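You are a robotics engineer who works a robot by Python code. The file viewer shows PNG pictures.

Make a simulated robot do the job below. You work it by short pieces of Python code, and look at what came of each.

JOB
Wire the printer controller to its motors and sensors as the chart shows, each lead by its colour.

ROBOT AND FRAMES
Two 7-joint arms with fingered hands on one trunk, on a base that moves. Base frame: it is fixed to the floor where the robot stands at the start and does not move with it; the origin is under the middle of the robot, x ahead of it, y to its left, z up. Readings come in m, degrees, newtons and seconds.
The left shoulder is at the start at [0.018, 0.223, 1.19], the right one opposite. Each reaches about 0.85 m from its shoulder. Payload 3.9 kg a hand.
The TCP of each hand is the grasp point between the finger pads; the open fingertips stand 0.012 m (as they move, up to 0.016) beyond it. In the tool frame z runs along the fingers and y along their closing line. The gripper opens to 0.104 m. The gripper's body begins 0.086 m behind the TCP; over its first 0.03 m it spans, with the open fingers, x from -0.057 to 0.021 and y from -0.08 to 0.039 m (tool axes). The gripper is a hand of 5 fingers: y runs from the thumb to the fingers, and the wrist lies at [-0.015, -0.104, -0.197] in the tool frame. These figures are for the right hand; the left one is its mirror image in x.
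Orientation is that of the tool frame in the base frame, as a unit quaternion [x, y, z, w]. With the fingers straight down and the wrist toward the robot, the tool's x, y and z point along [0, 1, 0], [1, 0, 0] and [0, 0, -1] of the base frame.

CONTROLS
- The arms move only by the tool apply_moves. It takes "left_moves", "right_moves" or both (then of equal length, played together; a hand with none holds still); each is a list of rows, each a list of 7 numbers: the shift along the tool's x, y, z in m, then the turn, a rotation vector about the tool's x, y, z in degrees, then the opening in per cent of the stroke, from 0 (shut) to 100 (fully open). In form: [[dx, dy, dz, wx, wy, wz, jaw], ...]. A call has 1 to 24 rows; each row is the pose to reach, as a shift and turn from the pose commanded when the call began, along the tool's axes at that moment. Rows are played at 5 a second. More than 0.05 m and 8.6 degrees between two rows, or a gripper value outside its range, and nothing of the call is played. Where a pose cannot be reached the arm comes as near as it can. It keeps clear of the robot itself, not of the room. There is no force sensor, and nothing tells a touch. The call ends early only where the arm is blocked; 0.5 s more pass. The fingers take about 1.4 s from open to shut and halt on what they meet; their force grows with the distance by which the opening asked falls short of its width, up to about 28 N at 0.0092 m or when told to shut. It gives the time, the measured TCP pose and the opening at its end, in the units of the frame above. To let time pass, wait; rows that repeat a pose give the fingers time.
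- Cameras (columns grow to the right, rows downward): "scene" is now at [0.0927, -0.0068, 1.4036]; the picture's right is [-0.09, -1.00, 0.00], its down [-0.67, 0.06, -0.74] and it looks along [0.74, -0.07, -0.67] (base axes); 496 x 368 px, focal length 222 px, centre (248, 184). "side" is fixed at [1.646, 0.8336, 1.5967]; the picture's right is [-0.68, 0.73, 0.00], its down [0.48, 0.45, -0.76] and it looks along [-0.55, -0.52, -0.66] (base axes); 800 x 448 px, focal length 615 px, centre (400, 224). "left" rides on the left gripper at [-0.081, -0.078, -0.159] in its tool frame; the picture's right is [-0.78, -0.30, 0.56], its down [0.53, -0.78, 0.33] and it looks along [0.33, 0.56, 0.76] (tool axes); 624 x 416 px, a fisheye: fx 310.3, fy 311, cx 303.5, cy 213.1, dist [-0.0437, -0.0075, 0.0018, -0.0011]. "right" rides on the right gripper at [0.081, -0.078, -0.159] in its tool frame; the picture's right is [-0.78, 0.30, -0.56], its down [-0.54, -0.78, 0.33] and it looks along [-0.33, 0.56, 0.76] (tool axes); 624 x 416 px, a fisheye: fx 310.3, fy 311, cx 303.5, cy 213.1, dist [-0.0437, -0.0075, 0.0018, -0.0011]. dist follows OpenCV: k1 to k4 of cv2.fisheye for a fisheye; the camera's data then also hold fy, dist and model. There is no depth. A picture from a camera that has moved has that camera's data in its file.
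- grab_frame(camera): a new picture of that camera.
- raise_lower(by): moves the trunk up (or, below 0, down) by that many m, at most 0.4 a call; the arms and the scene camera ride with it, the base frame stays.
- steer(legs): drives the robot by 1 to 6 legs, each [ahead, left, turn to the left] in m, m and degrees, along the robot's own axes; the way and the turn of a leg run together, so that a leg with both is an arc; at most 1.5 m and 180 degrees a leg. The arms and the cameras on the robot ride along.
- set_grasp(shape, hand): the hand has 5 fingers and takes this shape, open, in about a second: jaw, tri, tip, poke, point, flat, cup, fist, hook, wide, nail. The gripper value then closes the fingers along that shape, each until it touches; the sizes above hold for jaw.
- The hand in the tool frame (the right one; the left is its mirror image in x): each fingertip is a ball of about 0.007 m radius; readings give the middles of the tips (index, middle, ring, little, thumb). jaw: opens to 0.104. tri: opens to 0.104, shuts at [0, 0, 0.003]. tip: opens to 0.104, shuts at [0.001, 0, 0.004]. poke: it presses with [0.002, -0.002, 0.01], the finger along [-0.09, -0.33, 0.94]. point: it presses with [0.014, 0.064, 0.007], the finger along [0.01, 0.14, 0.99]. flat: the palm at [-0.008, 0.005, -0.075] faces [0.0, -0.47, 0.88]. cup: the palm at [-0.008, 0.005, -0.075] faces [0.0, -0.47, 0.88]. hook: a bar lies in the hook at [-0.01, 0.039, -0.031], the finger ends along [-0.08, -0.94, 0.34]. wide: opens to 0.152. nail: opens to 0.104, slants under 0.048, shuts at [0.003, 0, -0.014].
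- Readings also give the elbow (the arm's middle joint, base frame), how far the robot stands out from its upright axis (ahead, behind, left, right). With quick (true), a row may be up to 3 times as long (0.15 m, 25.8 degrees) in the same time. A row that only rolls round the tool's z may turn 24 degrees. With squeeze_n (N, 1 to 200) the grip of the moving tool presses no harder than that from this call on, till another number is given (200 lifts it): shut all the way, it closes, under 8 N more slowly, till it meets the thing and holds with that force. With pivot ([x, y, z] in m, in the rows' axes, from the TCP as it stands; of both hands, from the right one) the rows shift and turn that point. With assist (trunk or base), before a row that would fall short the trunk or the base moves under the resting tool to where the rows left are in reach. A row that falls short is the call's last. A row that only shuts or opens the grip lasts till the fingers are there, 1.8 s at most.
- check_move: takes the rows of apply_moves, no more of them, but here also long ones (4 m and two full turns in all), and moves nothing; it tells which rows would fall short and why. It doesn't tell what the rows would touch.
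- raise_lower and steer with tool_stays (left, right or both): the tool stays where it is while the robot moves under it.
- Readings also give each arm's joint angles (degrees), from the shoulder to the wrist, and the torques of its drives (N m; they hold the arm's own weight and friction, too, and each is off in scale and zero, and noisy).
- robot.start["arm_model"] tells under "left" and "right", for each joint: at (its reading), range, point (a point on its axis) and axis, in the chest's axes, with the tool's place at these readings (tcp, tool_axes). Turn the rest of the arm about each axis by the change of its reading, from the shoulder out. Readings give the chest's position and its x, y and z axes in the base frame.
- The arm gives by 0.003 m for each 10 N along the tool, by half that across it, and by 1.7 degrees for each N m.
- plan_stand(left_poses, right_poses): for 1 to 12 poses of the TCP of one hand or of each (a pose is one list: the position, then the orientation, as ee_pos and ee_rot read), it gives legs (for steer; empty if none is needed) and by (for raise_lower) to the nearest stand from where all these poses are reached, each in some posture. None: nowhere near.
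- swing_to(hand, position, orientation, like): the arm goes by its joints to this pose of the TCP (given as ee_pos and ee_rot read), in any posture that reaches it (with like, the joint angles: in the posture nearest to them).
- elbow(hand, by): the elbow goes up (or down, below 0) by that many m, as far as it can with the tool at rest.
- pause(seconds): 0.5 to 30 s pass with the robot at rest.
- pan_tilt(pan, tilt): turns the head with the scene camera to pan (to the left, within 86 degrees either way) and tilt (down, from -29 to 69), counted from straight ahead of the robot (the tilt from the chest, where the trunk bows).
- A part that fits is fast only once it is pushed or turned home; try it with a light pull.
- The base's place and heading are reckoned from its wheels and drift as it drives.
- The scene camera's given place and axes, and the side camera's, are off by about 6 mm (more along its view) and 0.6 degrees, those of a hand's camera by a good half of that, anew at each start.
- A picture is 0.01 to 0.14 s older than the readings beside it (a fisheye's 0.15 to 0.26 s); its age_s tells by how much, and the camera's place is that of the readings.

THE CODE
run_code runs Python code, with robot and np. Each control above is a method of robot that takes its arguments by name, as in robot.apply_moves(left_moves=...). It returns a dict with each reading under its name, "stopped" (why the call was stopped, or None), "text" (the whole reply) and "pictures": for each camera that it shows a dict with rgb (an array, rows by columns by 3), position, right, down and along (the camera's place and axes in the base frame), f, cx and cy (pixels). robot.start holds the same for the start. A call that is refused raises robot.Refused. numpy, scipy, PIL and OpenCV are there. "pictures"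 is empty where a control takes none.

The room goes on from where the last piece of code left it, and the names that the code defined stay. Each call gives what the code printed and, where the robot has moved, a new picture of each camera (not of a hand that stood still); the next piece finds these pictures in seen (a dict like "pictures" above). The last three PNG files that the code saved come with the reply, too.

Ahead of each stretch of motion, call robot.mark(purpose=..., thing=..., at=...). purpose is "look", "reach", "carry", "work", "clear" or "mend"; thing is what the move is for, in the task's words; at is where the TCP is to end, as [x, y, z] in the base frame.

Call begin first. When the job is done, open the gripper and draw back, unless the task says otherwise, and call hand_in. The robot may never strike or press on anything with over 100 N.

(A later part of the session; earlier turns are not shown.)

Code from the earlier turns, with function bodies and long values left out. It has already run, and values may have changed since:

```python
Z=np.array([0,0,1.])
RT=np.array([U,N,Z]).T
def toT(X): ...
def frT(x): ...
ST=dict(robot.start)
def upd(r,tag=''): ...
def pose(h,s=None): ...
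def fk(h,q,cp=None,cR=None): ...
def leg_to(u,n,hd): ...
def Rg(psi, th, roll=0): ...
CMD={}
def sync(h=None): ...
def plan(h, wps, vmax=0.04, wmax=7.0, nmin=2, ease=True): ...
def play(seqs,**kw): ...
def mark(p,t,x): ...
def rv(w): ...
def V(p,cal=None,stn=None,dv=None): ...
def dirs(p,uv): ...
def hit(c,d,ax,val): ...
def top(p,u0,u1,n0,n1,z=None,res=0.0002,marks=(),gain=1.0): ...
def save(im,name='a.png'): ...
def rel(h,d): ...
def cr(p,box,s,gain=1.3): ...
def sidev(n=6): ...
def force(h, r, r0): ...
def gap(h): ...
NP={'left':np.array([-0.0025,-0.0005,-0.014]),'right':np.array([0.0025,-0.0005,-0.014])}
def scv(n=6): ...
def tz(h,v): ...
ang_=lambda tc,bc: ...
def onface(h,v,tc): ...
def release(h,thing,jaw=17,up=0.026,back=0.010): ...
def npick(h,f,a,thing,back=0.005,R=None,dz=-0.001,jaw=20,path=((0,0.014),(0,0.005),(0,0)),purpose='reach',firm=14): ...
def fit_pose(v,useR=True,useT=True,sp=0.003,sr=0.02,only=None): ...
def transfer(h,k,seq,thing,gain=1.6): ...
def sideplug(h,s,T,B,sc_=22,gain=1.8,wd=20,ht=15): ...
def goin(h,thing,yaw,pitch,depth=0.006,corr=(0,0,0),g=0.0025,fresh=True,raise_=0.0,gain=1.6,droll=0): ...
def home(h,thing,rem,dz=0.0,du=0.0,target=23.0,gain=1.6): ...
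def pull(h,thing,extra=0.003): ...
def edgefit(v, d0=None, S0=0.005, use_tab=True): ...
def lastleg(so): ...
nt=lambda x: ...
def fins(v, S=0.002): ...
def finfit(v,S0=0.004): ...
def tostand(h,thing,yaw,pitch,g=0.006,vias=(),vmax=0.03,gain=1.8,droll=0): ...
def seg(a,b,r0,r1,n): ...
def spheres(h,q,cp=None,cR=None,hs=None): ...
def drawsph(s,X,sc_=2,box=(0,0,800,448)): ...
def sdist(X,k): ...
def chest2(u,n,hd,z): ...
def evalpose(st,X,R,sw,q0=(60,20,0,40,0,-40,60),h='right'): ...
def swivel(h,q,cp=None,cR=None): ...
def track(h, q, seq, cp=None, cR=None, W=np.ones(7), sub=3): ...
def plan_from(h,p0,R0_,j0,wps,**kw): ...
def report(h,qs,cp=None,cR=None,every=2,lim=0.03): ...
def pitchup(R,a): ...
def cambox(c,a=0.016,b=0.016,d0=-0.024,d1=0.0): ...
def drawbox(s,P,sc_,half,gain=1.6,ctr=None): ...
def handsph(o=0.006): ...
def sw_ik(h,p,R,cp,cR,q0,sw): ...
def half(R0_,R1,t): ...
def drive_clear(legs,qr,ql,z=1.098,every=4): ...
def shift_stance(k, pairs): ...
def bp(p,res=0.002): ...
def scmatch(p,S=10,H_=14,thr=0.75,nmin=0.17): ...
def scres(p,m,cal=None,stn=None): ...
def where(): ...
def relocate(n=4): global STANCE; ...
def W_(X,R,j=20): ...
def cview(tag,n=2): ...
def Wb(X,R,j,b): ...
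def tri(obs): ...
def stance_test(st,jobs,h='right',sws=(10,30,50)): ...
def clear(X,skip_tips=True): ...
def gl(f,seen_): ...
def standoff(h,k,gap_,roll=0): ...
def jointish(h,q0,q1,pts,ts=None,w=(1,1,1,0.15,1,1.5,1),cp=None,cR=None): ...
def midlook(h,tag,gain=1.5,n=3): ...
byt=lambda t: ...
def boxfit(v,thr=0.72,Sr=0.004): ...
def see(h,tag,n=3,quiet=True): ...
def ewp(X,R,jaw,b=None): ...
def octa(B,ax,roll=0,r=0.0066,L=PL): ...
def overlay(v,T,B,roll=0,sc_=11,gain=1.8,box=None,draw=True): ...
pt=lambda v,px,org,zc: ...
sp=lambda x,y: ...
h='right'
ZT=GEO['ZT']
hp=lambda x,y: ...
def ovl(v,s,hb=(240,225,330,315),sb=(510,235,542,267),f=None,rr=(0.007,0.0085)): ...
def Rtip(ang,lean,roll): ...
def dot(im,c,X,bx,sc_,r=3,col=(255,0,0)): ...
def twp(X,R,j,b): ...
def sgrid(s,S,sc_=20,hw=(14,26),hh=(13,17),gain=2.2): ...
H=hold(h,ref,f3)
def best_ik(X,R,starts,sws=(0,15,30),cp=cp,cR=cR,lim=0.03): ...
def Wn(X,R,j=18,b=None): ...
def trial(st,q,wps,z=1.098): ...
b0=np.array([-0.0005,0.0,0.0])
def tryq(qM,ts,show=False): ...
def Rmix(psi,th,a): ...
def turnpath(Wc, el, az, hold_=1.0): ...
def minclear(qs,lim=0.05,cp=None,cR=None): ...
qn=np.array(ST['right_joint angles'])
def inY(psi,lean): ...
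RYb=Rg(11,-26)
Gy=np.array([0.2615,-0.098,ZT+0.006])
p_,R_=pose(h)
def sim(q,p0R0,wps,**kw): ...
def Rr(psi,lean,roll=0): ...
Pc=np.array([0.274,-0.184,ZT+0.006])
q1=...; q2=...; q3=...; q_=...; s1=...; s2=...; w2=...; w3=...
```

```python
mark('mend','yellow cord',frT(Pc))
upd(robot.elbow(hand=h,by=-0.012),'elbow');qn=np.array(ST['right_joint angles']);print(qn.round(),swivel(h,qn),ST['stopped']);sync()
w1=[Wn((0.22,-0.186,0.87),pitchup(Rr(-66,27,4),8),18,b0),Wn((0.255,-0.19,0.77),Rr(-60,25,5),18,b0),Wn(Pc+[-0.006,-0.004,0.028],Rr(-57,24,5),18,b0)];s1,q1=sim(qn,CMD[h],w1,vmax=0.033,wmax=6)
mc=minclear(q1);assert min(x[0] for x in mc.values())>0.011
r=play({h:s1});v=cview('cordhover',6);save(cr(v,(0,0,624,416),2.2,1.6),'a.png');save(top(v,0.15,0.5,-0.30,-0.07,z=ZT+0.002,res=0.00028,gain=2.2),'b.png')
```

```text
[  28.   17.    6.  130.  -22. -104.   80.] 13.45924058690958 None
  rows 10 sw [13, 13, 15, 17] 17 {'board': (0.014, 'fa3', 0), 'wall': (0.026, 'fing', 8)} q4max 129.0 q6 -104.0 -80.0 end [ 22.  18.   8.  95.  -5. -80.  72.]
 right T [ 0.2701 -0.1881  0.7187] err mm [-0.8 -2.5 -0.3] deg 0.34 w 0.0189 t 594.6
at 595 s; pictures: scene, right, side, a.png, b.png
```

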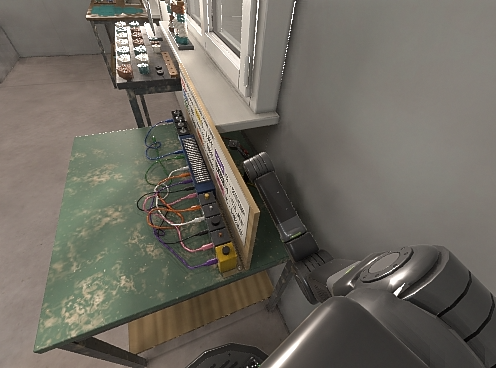

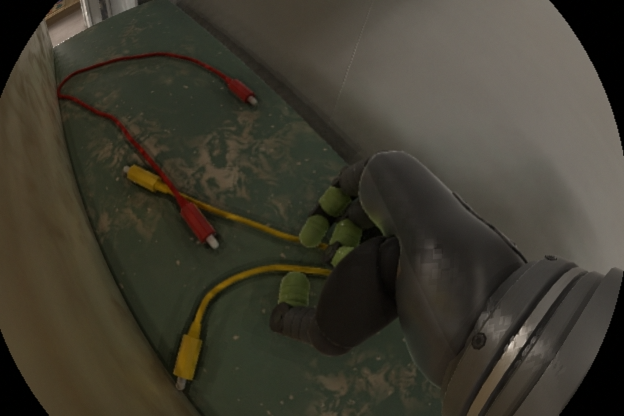

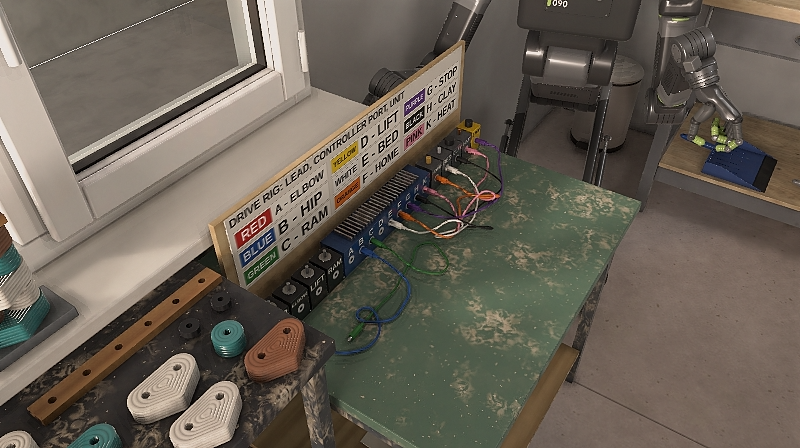

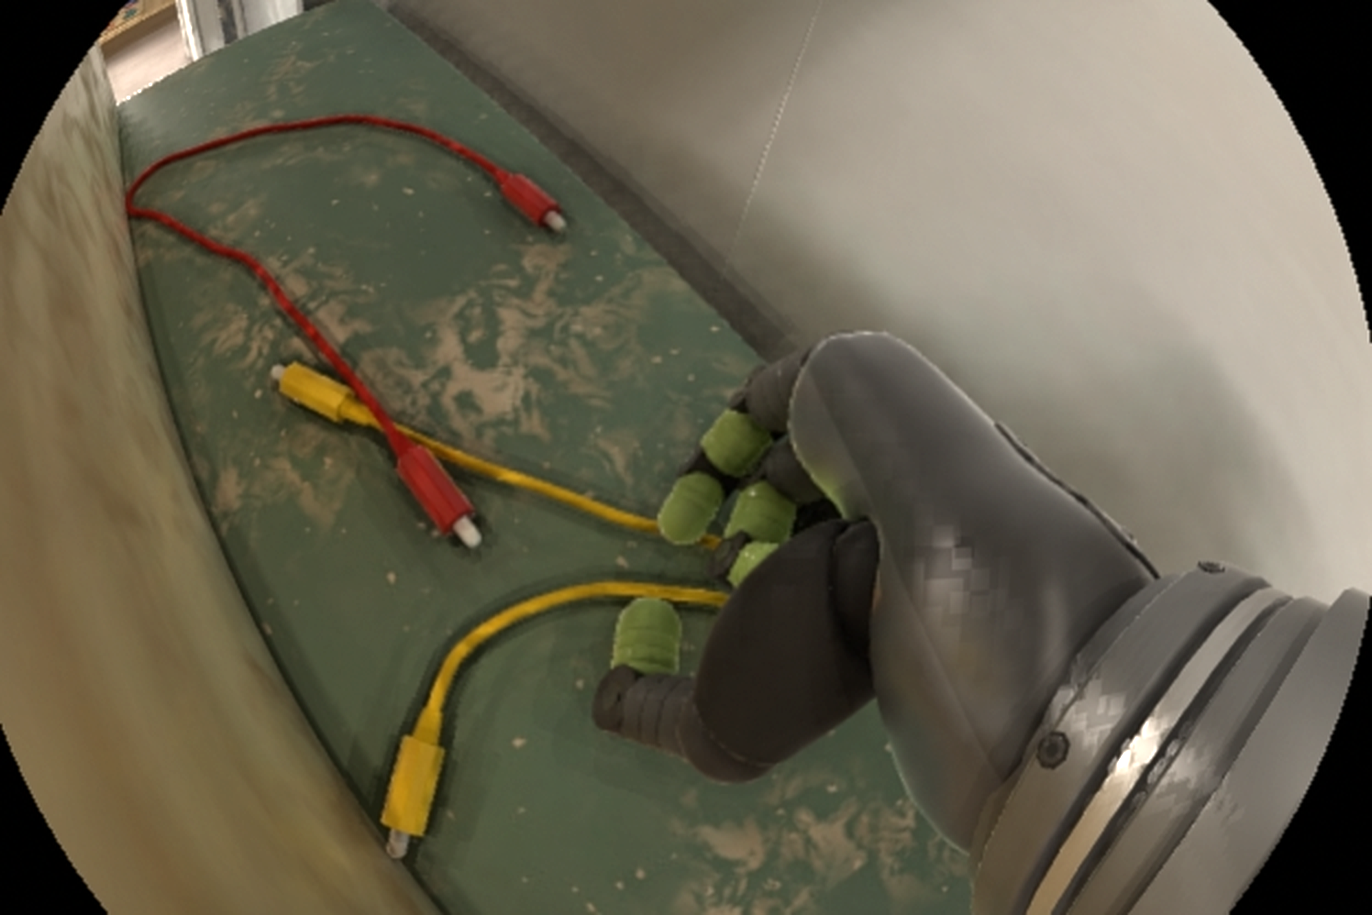

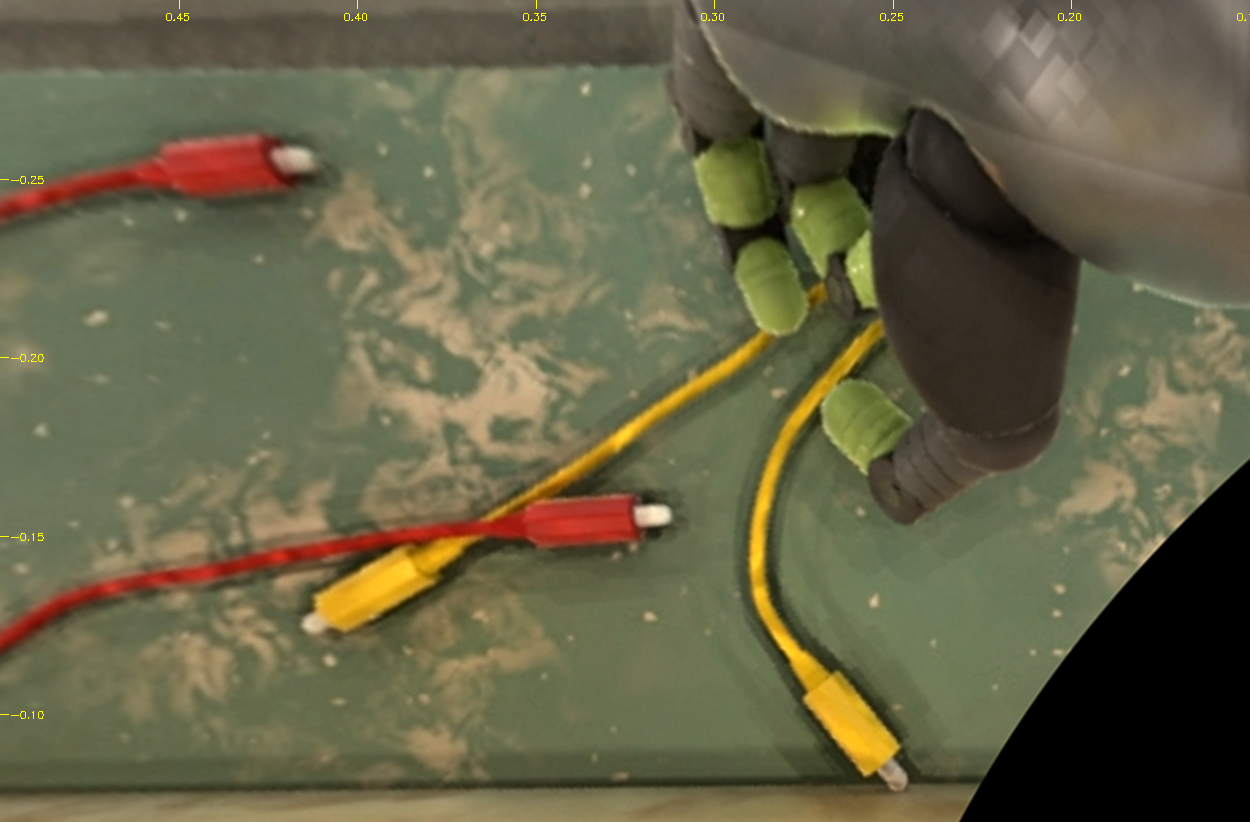

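```python
b1=np.array([-0.0008,-0.0015,-0.0002]);Pc=np.array([0.2755,-0.184,ZT+0.0052]);Rc=Rr(-53,24,2)
s1,q1=sim(np.array(ST['right_joint angles']),CMD[h],[Wn(Pc+[-0.001,0,0.012],Rc,13,b1),Wn(Pc,Rc,12,b1)],vmax=0.01)
mark('mend','yellow cord',s1[-1][0]);r0=dict(ST);r=play({h:s1+[(*s1[-1][:2],0)]},squeeze_n=8);print(gap(h),force(h,r,r0))
v=cview('cordpinch',4);tz(h,v);save(cr(v,(180,180,400,400),4,2.0),'a.png')
```

```text
rows 6 sw [17, 18] 18 {'wall': (0.024, 'fing', 0), 'board': (0.016, 'cam', 4), 'table': (0.027, 'fing', 6)} q4max 94.0 q6 -78.0 -71.0 end [ 20.  18.   7.  90.  -6. -71.  71.]
 right T [ 0.2802 -0.184   0.694 ] err mm [ 1.1 -3.5  3.6] deg 0.82 w 0.0037 t 596.8
0.0181 [-4.4  3.1 -3.9]
 tips z [8.8 9.3] gap 0.0181 [0.0044, 0.009, -0.014] [0.0024, -0.009, -0.015]
at 597 s; pictures: scene, right, side, a.png
```

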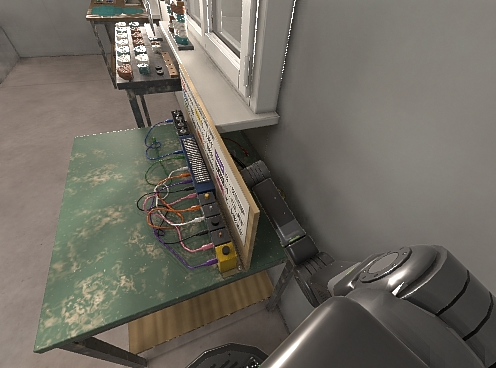

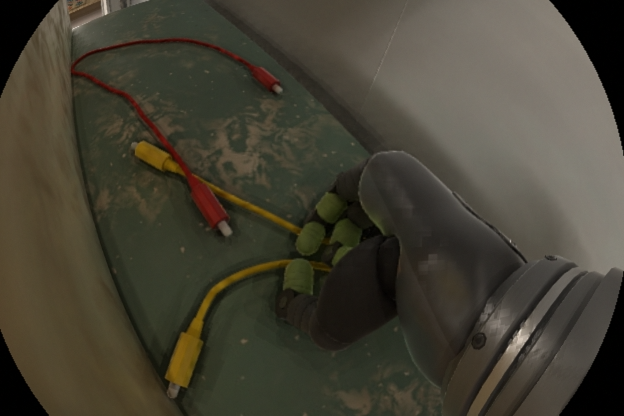

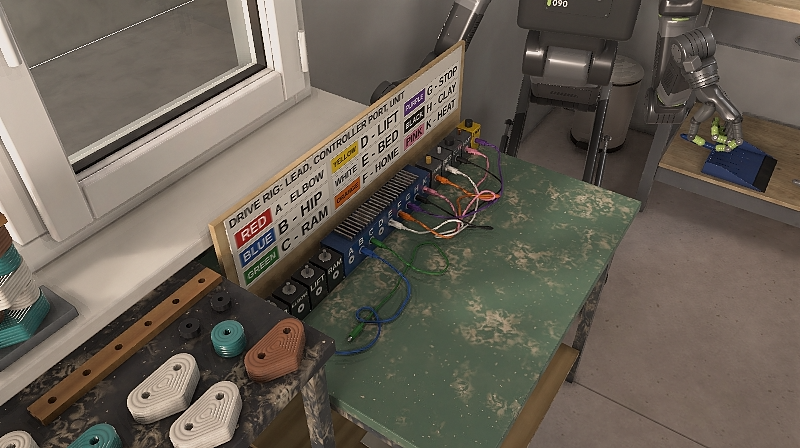

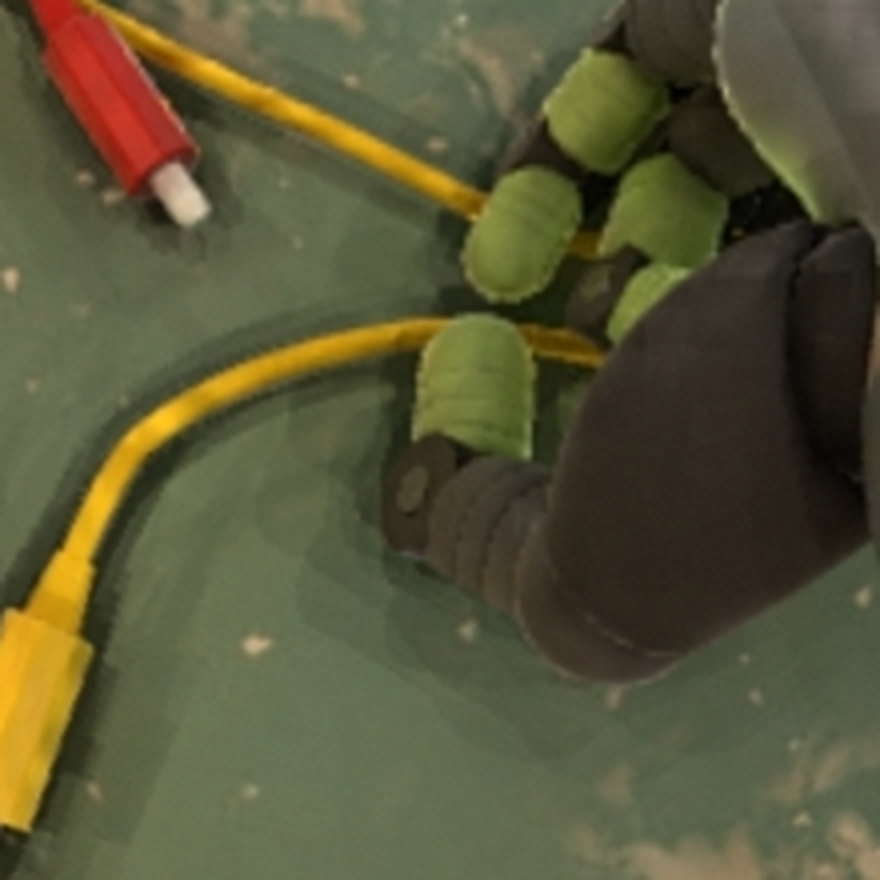

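```python
p,R=CMD[h];s0=[(p+Z*0.0005,R,0)];w2=[Wn((0.252,-0.201,ZT+0.0062),Rr(-60,24,2),0,b1),Wn((0.228,-0.208,ZT+0.0062),Rr(-66,24,2),0,b1)]
s2,q2=sim(np.array(ST['right_joint angles']),s0[0],w2,vmax=0.014);s2=[(a_,b_,0) for a_,b_,_ in s2]
mark('mend','yellow cord',s2[-1][0]);r=play({h:s0+s2},squeeze_n=14);print(gap(h),force(h,r,r0))
v=cview('drag1',4);tz(h,v);save(cr(v,(120,130,400,410),3.2,2.0),'a.png')
```

```text
rows 6 sw [17, 15] 14 {'table': (0.028, 'fing', 1), 'wall': (0.018, 'fing', 4), 'board': (0.018, 'cam', 0)} q4max 99.0 q6 -79.0 -72.0 end [ 14.  14.  10.  99. -15. -79.  80.]
 right T [ 0.2354 -0.2065  0.6931] err mm [ 3.5 -1.4  1.7] deg 0.34 w 0.0 t 598.8
0.0132 [-5.6 -0.1 -3.3]
 tips z [ 8.8 10.1] gap 0.0132 [0.0037, 0.0025, -0.0137] [0.003, -0.0106, -0.0151]
at 599 s; pictures: scene, right, side, a.png
```

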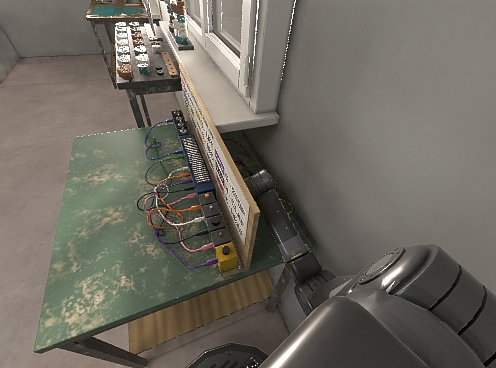

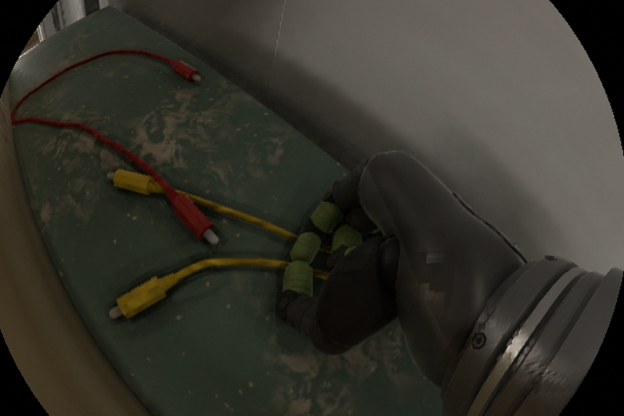

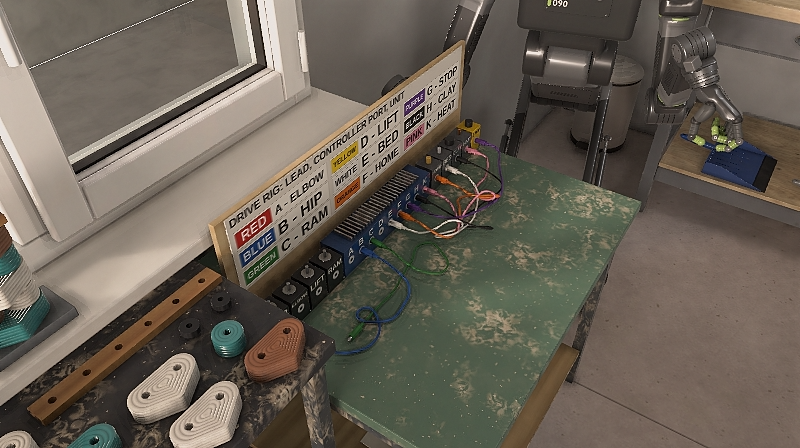

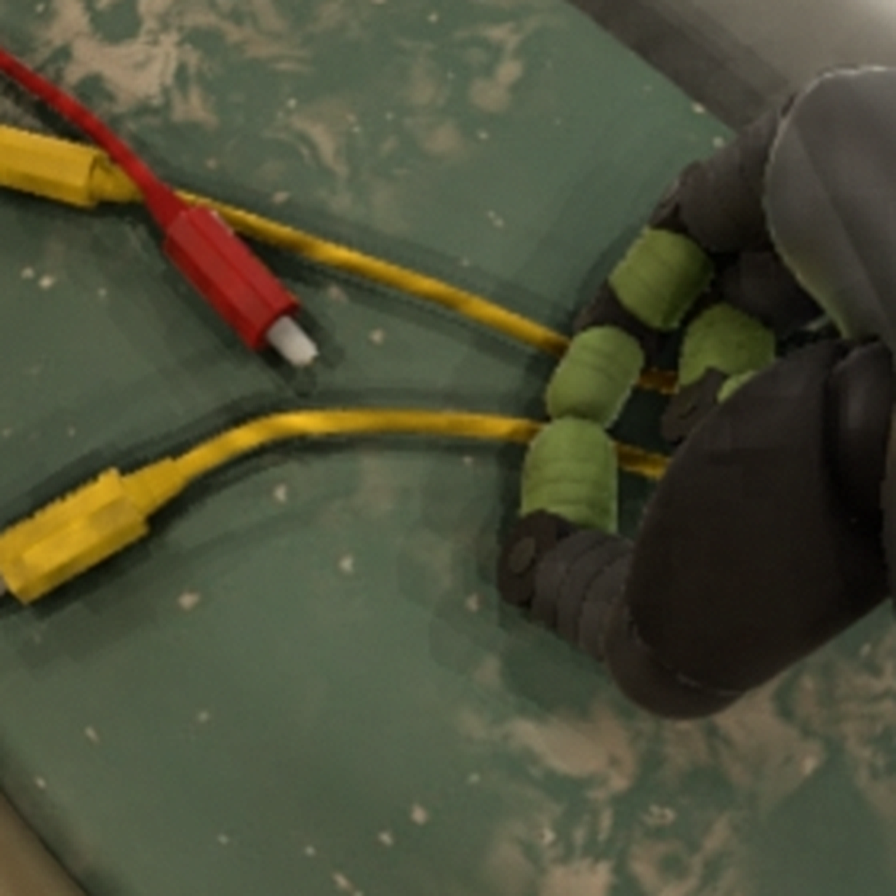

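```python
v=cview('drag1',8);save(top(v,0.15,0.6,-0.30,-0.07,z=ZT+0.004,res=0.00033,gain=2.8),'b.png')
```

```text
at 599 s; pictures: b.png
```

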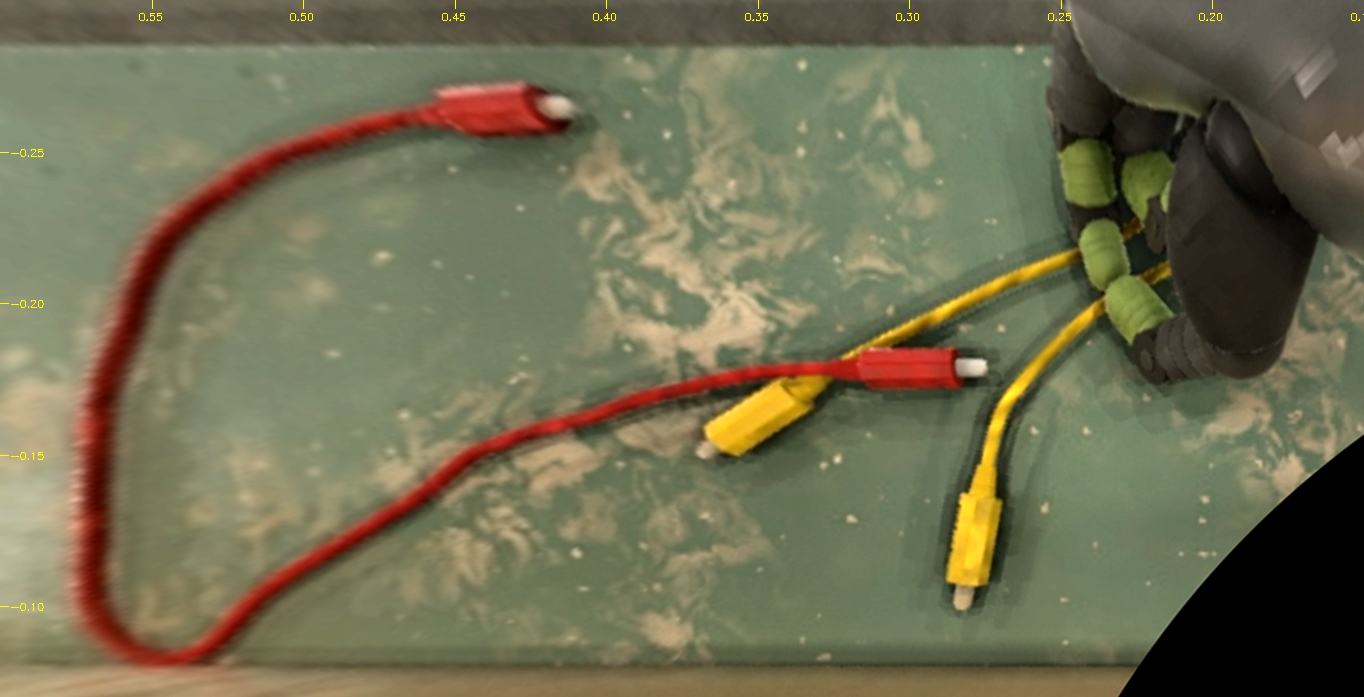

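```python
w2=[Wn((0.208,-0.194,ZT+0.0064),Rr(-60,24,2),0,b1),Wn((0.17,-0.192,ZT+0.0064),Rr(-58,24,2),0,b1),Wn((0.085,-0.196,ZT+0.0064),Rr(-60,24,2),0,b1)]
s2,q2=sim(np.array(ST['right_joint angles']),CMD[h],w2,vmax=0.018);s2=[(a_,b_,0) for a_,b_,_ in s2]
mc=minclear(q2);assert min(x[0] for x in mc.values())>0.011
mark('mend','yellow cord',s2[-1][0]);r=play({h:s2});print(gap(h),force(h,r,r0))
v=cview('drag2',8);tz(h,v);save(cr(v,(0,0,624,416),2.2,1.6),'a.png');save(top(v,0.03,0.6,-0.30,-0.07,z=ZT+0.004,res=0.0004,gain=2.2),'b.png')
```

```text
rows 11 sw [15, 17, 18, 19] 19 {'table': (0.028, 'fing', 1), 'wall': (0.016, 'fing', 0), 'board': (0.021, 'cam', 5)} q4max 126.0 q6 -78.0 -78.0 end [-12.  10.  13. 126. -13. -78.  78.]
 right T [ 0.09   -0.195   0.6933] err mm [ 1.2 -2.2  1.7] deg 0.49 w 0.0 t 601.4
0.0132 [-9.8 -0.8 -3.5]
 tips z [ 8.9 10.3] gap 0.0132 [0.0037, 0.0025, -0.0137] [0.003, -0.0106, -0.0151]
at 601 s; pictures: scene, right, side, a.png, b.png
```

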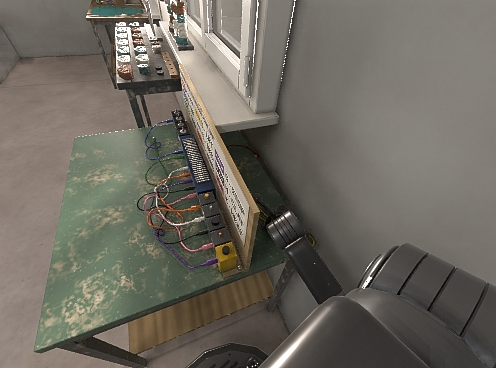

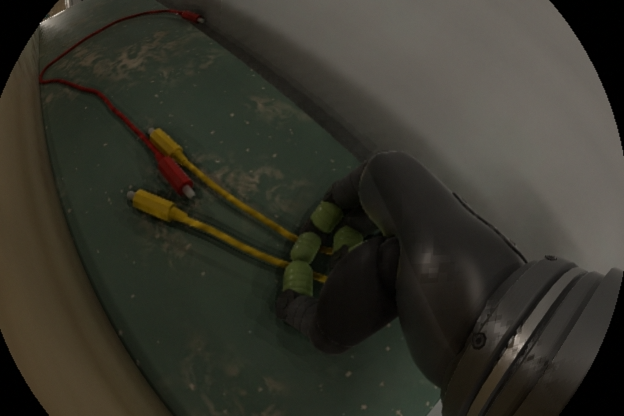

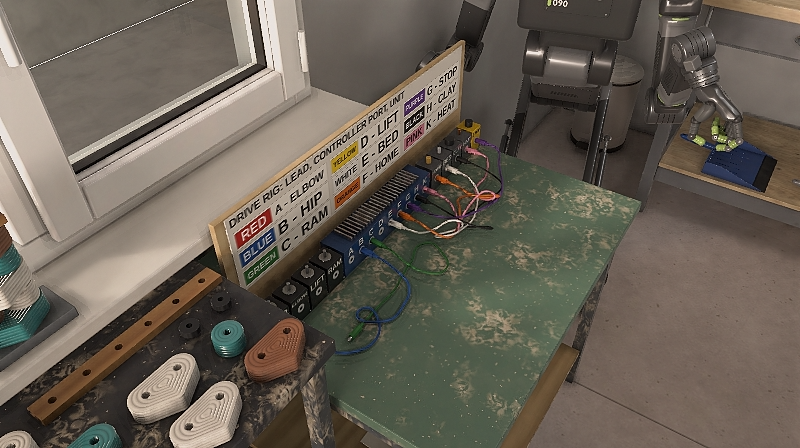

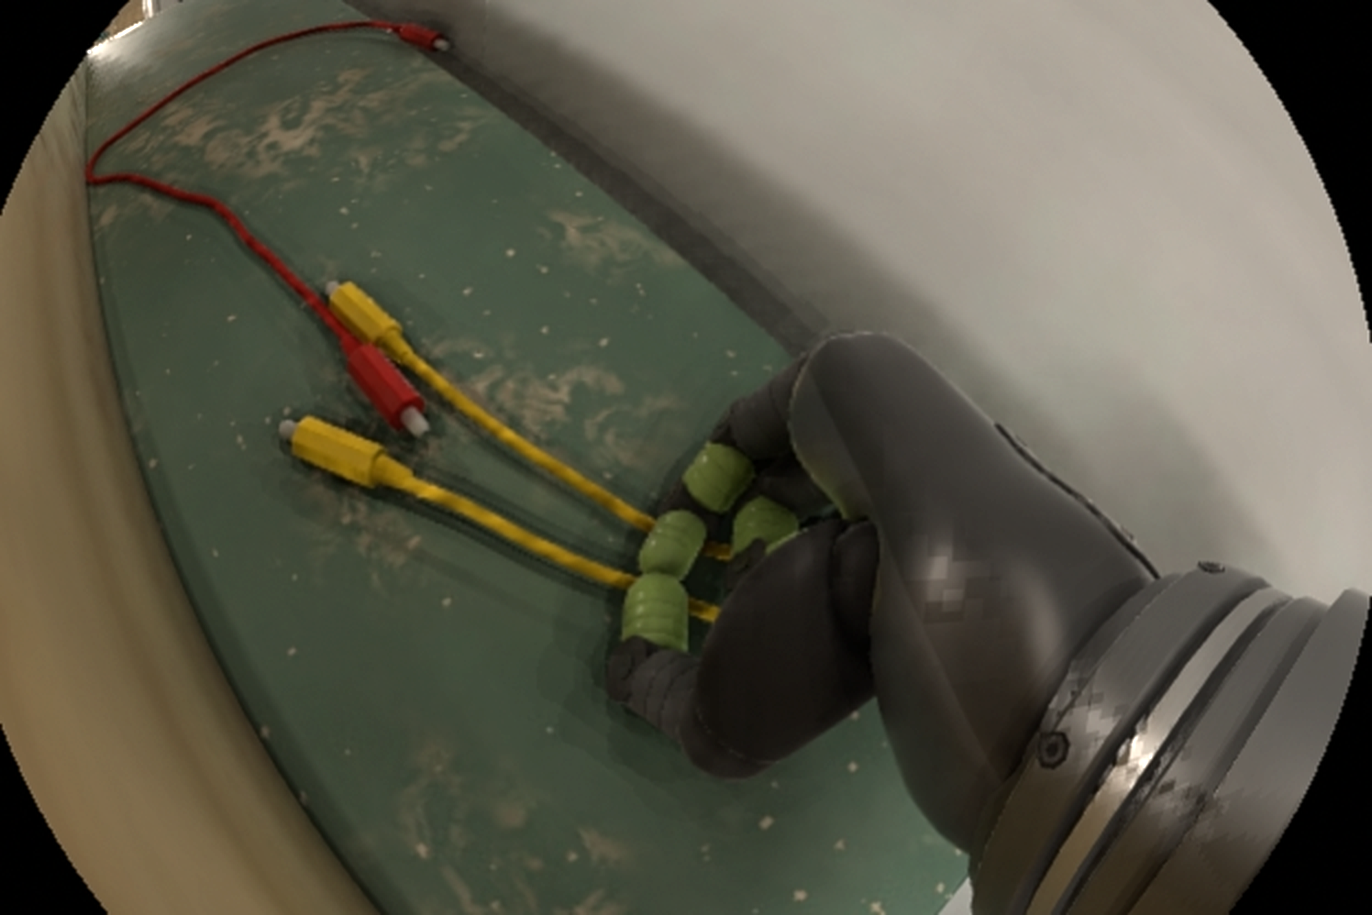

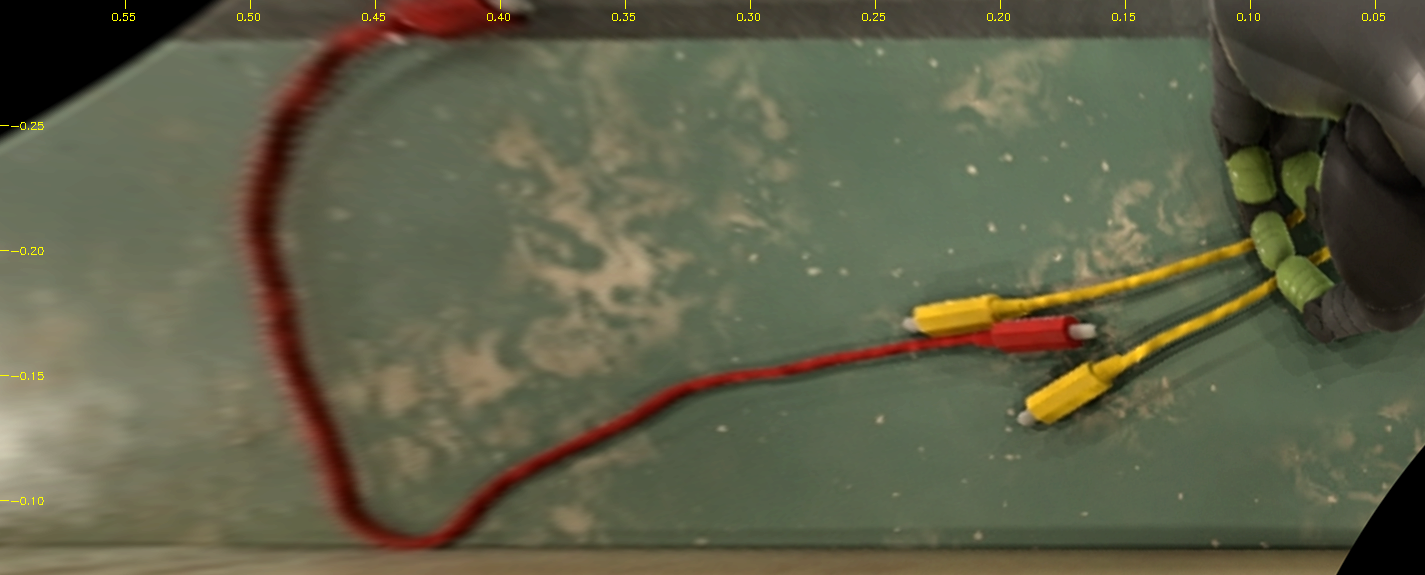

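```python
w2=[Wn((0.035,-0.208,ZT+0.0064),Rr(-62,24,2),0,b1)]
s2,q2=sim(np.array(ST['right_joint angles']),CMD[h],w2,vmax=0.016);s2=[(a_,b_,0) for a_,b_,_ in s2]
mc=minclear(q2);assert min(x[0] for x in mc.values())>0.011
mark('mend','yellow cord',s2[-1][0]);r=play({h:s2});print(gap(h))
v=cview('drag3',8);save(top(v,-0.02,0.35,-0.30,-0.07,z=ZT+0.005,res=0.0003,gain=2.2),'b.png');sc=scv(6);save(cr(sc,(220,120,340,290),5,1.9),'a.png')
```

```text
rows 6 sw [22, 24] 25 {'table': (0.029, 'fing', 1), 'wall': (0.014, 'ua5', 3), 'board': (0.025, 'cam', 0)} q4max 133.0 q6 -79.0 -77.0 end [-22.  10.  13. 133. -13. -77.  83.]
 right T [ 0.0391 -0.2062  0.6932] err mm [ 0.3 -1.3  1.6] deg 0.31 w 0.0 t 603.0
0.0132
at 603 s; pictures: scene, right, side, b.png, a.png
```

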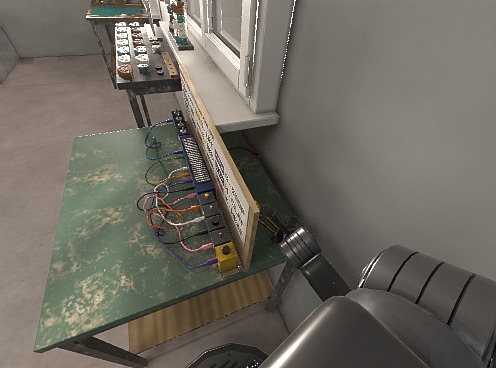

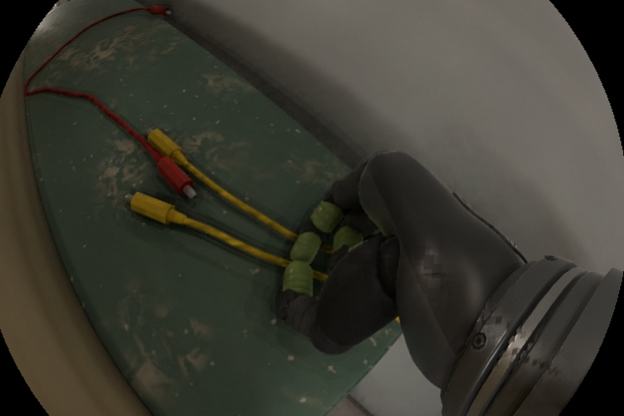

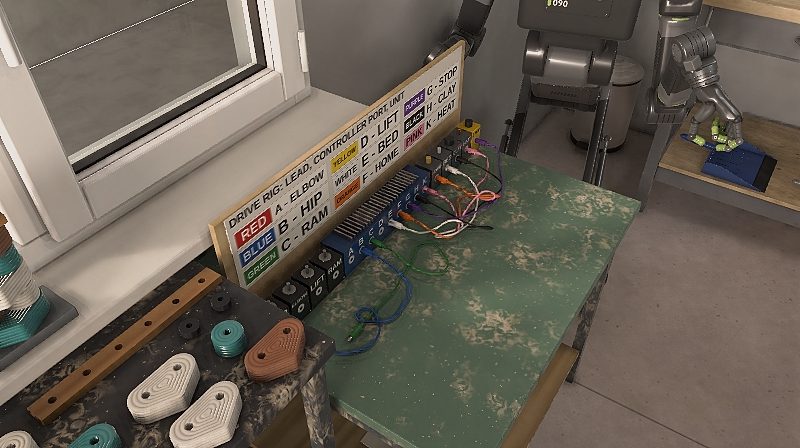

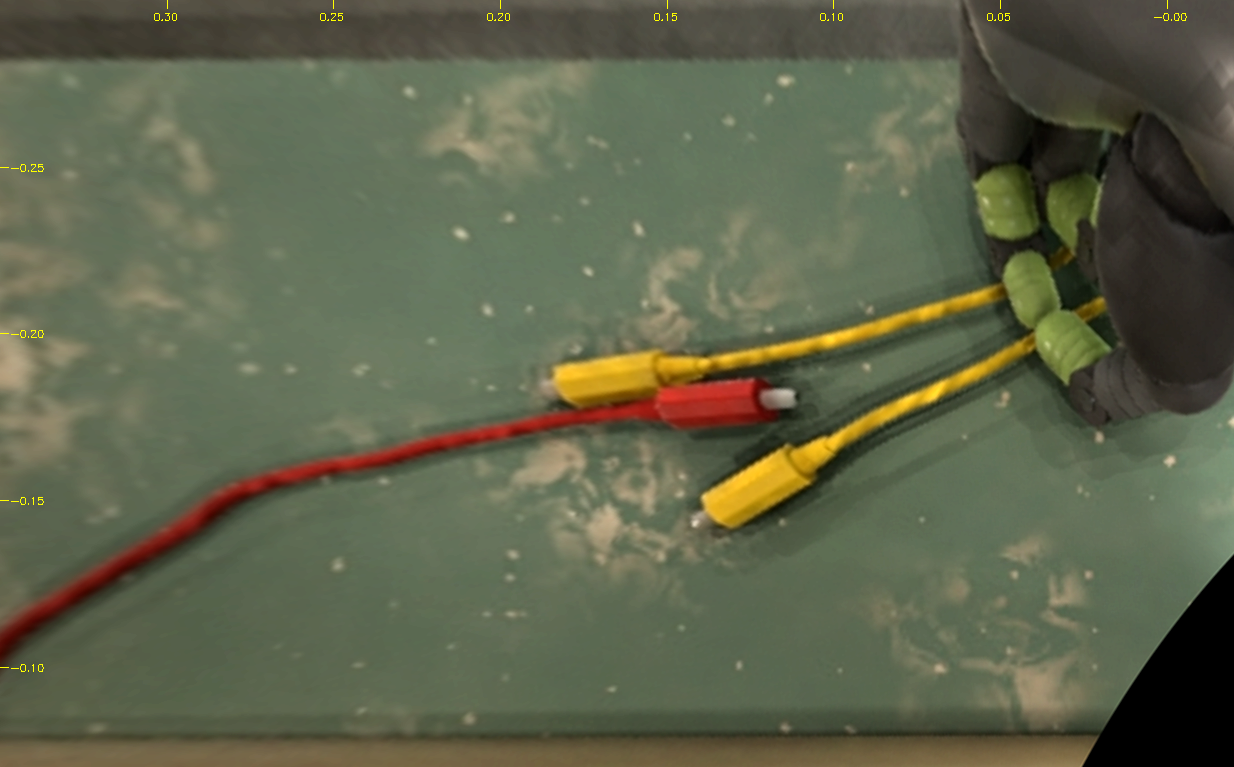

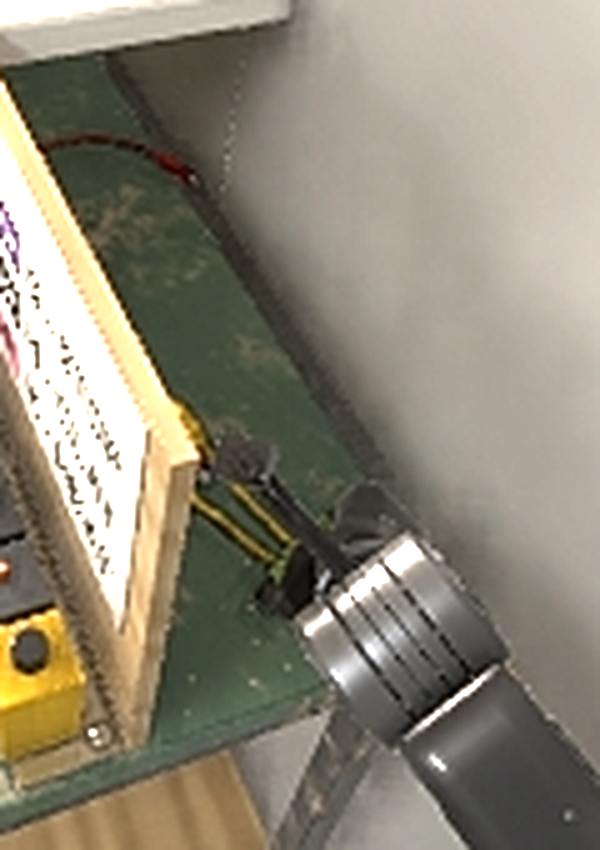

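```python
s=sidev(6);cs=V(s)
print(cs['position'])
for nm,px in[('bin front',(597,154)),('bin left',(571,140)),('bin right',(624,141)),('bench leg',(641,205))]:
    print(nm,hit(cs,dirs(s,np.array([px],float)),2,0.0)[0].round(3))
save(cr(s,(480,0,800,330),3,1.6),'a.png');print(ST['stands out'],toT(ST['right_elbow']),toT(ST['left_elbow']))
save(cr(H['s'],(480,0,800,330),3,1.6),'b.png')
```

```text
[1.1791 0.5664 1.5893]
bin front [-1.222  0.023  0.   ]
bin left [-1.265 -0.118  0.   ]
bin right [-1.393  0.09   0.   ]
bench leg [-0.971  0.3    0.   ]
[0.379, 0.409, 0.4, 0.439] [-0.3768 -0.2444  0.8099] [-0.3654  0.3514  0.7744]
at 603 s; pictures: a.png, b.png
```

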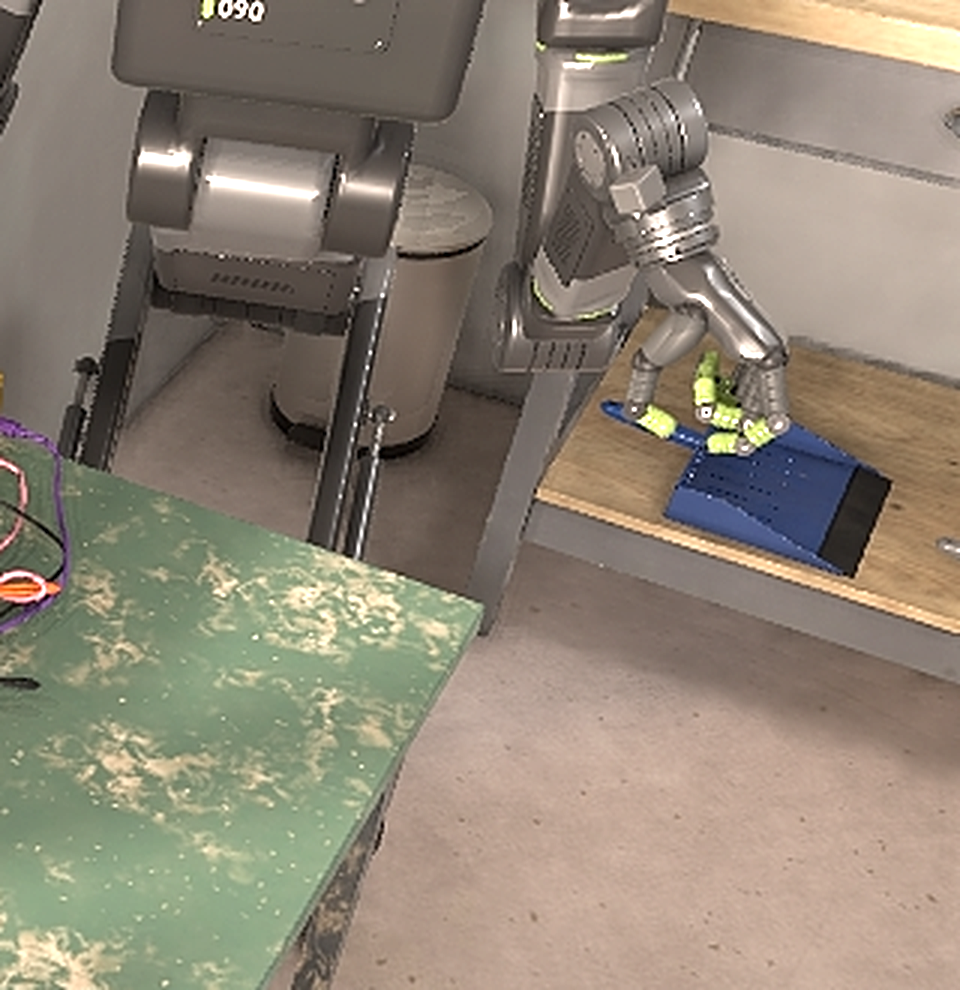

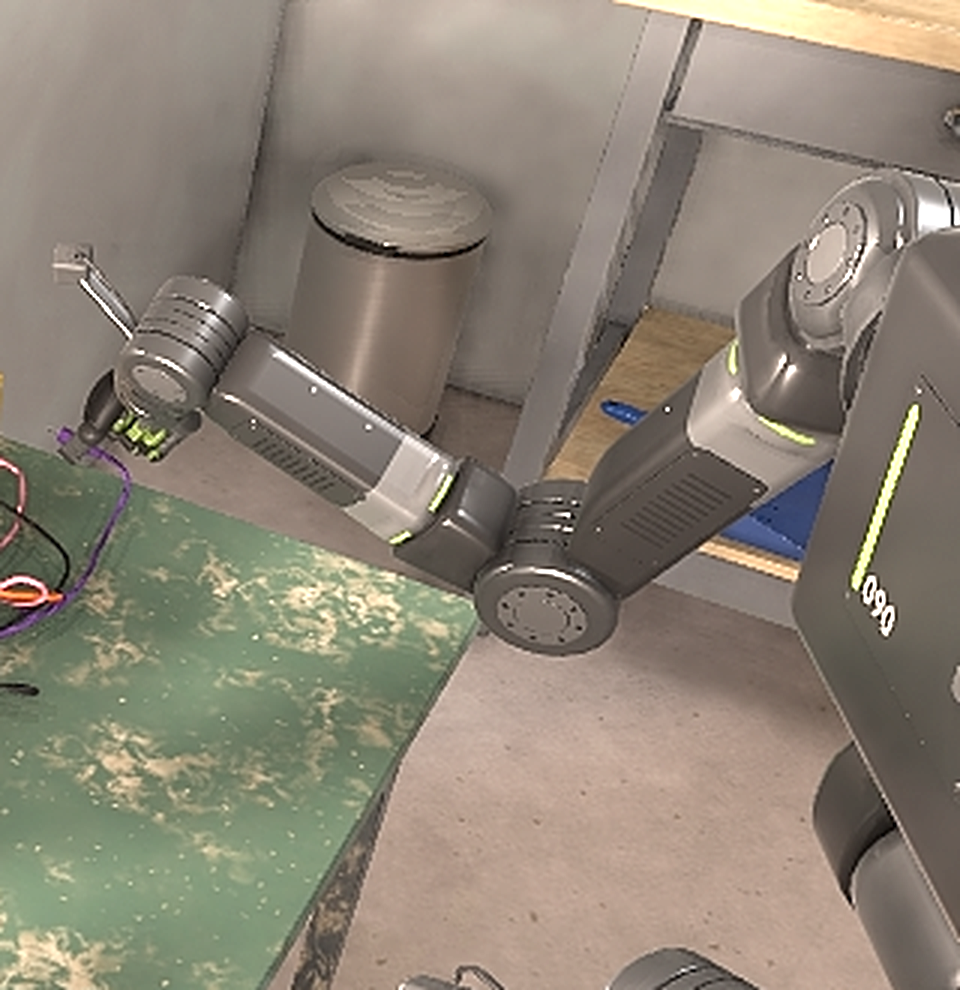

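```python
qn=np.array(ST['right_joint angles']);print(qn.round(),swivel(h,qn),clear(spheres(h,qn))['wall'],ST['right_joint torques'],ST['chest position'])
wa=Wn((0.038,-0.19,ZT+0.0064),Rr(-60,24,2),0,b1);sa,qa=sim(qn,CMD[h],[wa],vmax=0.01);sa=[(a_,b_,0) for a_,b_,_ in sa]
sb,qb=sim(qa[-1],sa[-1],[Wn((0.04,-0.19,ZT+0.025),Rr(-61,24,3),8,b1),Wn((0.06,-0.192,ZT+0.065),Rr(-64,25,3),40,b1)],vmax=0.02)
sb=[(a_,b_,j_) for (a_,b_,_),j_ in zip(sb,np.linspace(0,1,len(sb))**2*40)]
for x in qa+qb: print(round(swivel(h,x)),clear(spheres(h,x))['wall'],clear(spheres(h,x))['board'])
```

```text
[-22.  14.  12. 133. -13. -77.  87.] 29.277161114522475 (-0.006, 'ua5') [-2.67, 4.28, 2.37, 4.03, -0.18, -0.39, -0.21] [0.183, 0.1062, 1.0996]
  rows 4 sw [28, 26] 26 {'table': (0.029, 'fing', 1), 'wall': (-0.006, 'ua5', 0), 'board': (0.018, 'cam', 4)} q4max 133.0 q6 -78.0 -78.0 end [-21.  14.   9. 133. -14. -78.  86.]
  rows 6 sw [26, 24] 23 {'table': (0.029, 'fing', 0), 'wall': (-0.0, 'ua5', 0), 'board': (0.018, 'cam', 0)} q4max 138.0 q6 -93.0 -80.0 end [-12.  15.  11. 138. -12. -93.  84.]
28 (-0.004, 'ua5') (0.033, 'cam')
27 (-0.003, 'ua5') (0.026, 'cam')
26 (-0.001, 'ua5') (0.02, 'cam')
26 (-0.0, 'ua5') (0.018, 'cam')
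26 (-0.0, 'ua5') (0.019, 'cam')
25 (-0.0, 'ua5') (0.02, 'cam')
24 (0.001, 'ua5') (0.021, 'cam')
24 (0.003, 'ua5') (0.022, 'cam')
23 (0.005, 'ua5') (0.022, 'cam')
23 (0.005, 'ua5') (0.023, 'cam')
at 603 s; pictures: none, as the robot has not moved
```

```python
u0,n0,hd0=where();mark('mend','yellow cord',rel(h,[0,0.02,0]))
r=upd(robot.steer(legs=[leg_to(u0,n0+0.021,hd0)]),'steer');sync();print(r['stopped'],where(),toT(pose(h)[0]),toT(ST['right_elbow']),ST['right_joint torques'])
qn=np.array(ST['right_joint angles'])
X=toT(CMD[h][0]+CMD[h][1]@NP[h]);print(X)
sb,qb=sim(qn,CMD[h],[Wn((X[0]+0.003,X[1],ZT+0.025),Rr(-62,24,3),8,b1*0),Wn((0.075,-0.19,ZT+0.06),Rr(-64,25,4),40,b1*0)],vmax=0.02)
sb=[(a_,b_,j_) for (a_,b_,_),j_ in zip(sb,np.linspace(0,1,len(sb))**2*45)]
mc=minclear(qb);assert min(x[0] for x in mc.values())>0.008
r=play({h:sb});qn=np.array(ST['right_joint angles']);print(qn.round(),swivel(h,qn),clear(spheres(h,qn)))
```

```text
None (np.float64(-0.37), np.float64(0.093), np.float64(15.8)) [ 0.0385 -0.1855  0.6927] [-0.376  -0.2232  0.8089] [-2.17, 4.88, 2.07, 4.09, -0.05, -0.02, -0.21]
[ 0.0355 -0.187   0.7065]
  rows 6 sw [30, 28] 27 {'table': (0.031, 'fing', 0), 'wall': (0.01, 'ua5', 3), 'board': (0.015, 'cam', 0)} q4max 136.0 q6 -91.0 -79.0 end [-11.  18.  15. 134.  -6. -91.  84.]
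 right T [ 0.0803 -0.1894  0.7458] err mm [ 2.2 -1.4  0.7] deg 0.25 w 0.0443 t 606.9
[-11.  18.  15. 134.  -6. -91.  84.] 26.748463736092802 {'table': (0.08, 'fing'), 'wall': (0.011, 'ua5'), 'board': (0.022, 'wrist'), 'sill': (0.225, 'cam'), 'frame': (0.271, 'cam'), 'boxes': (0.098, 'thumb'), 'neigh': (0.681, 'idx')}
at 607 s; pictures: scene, right, left, side
```

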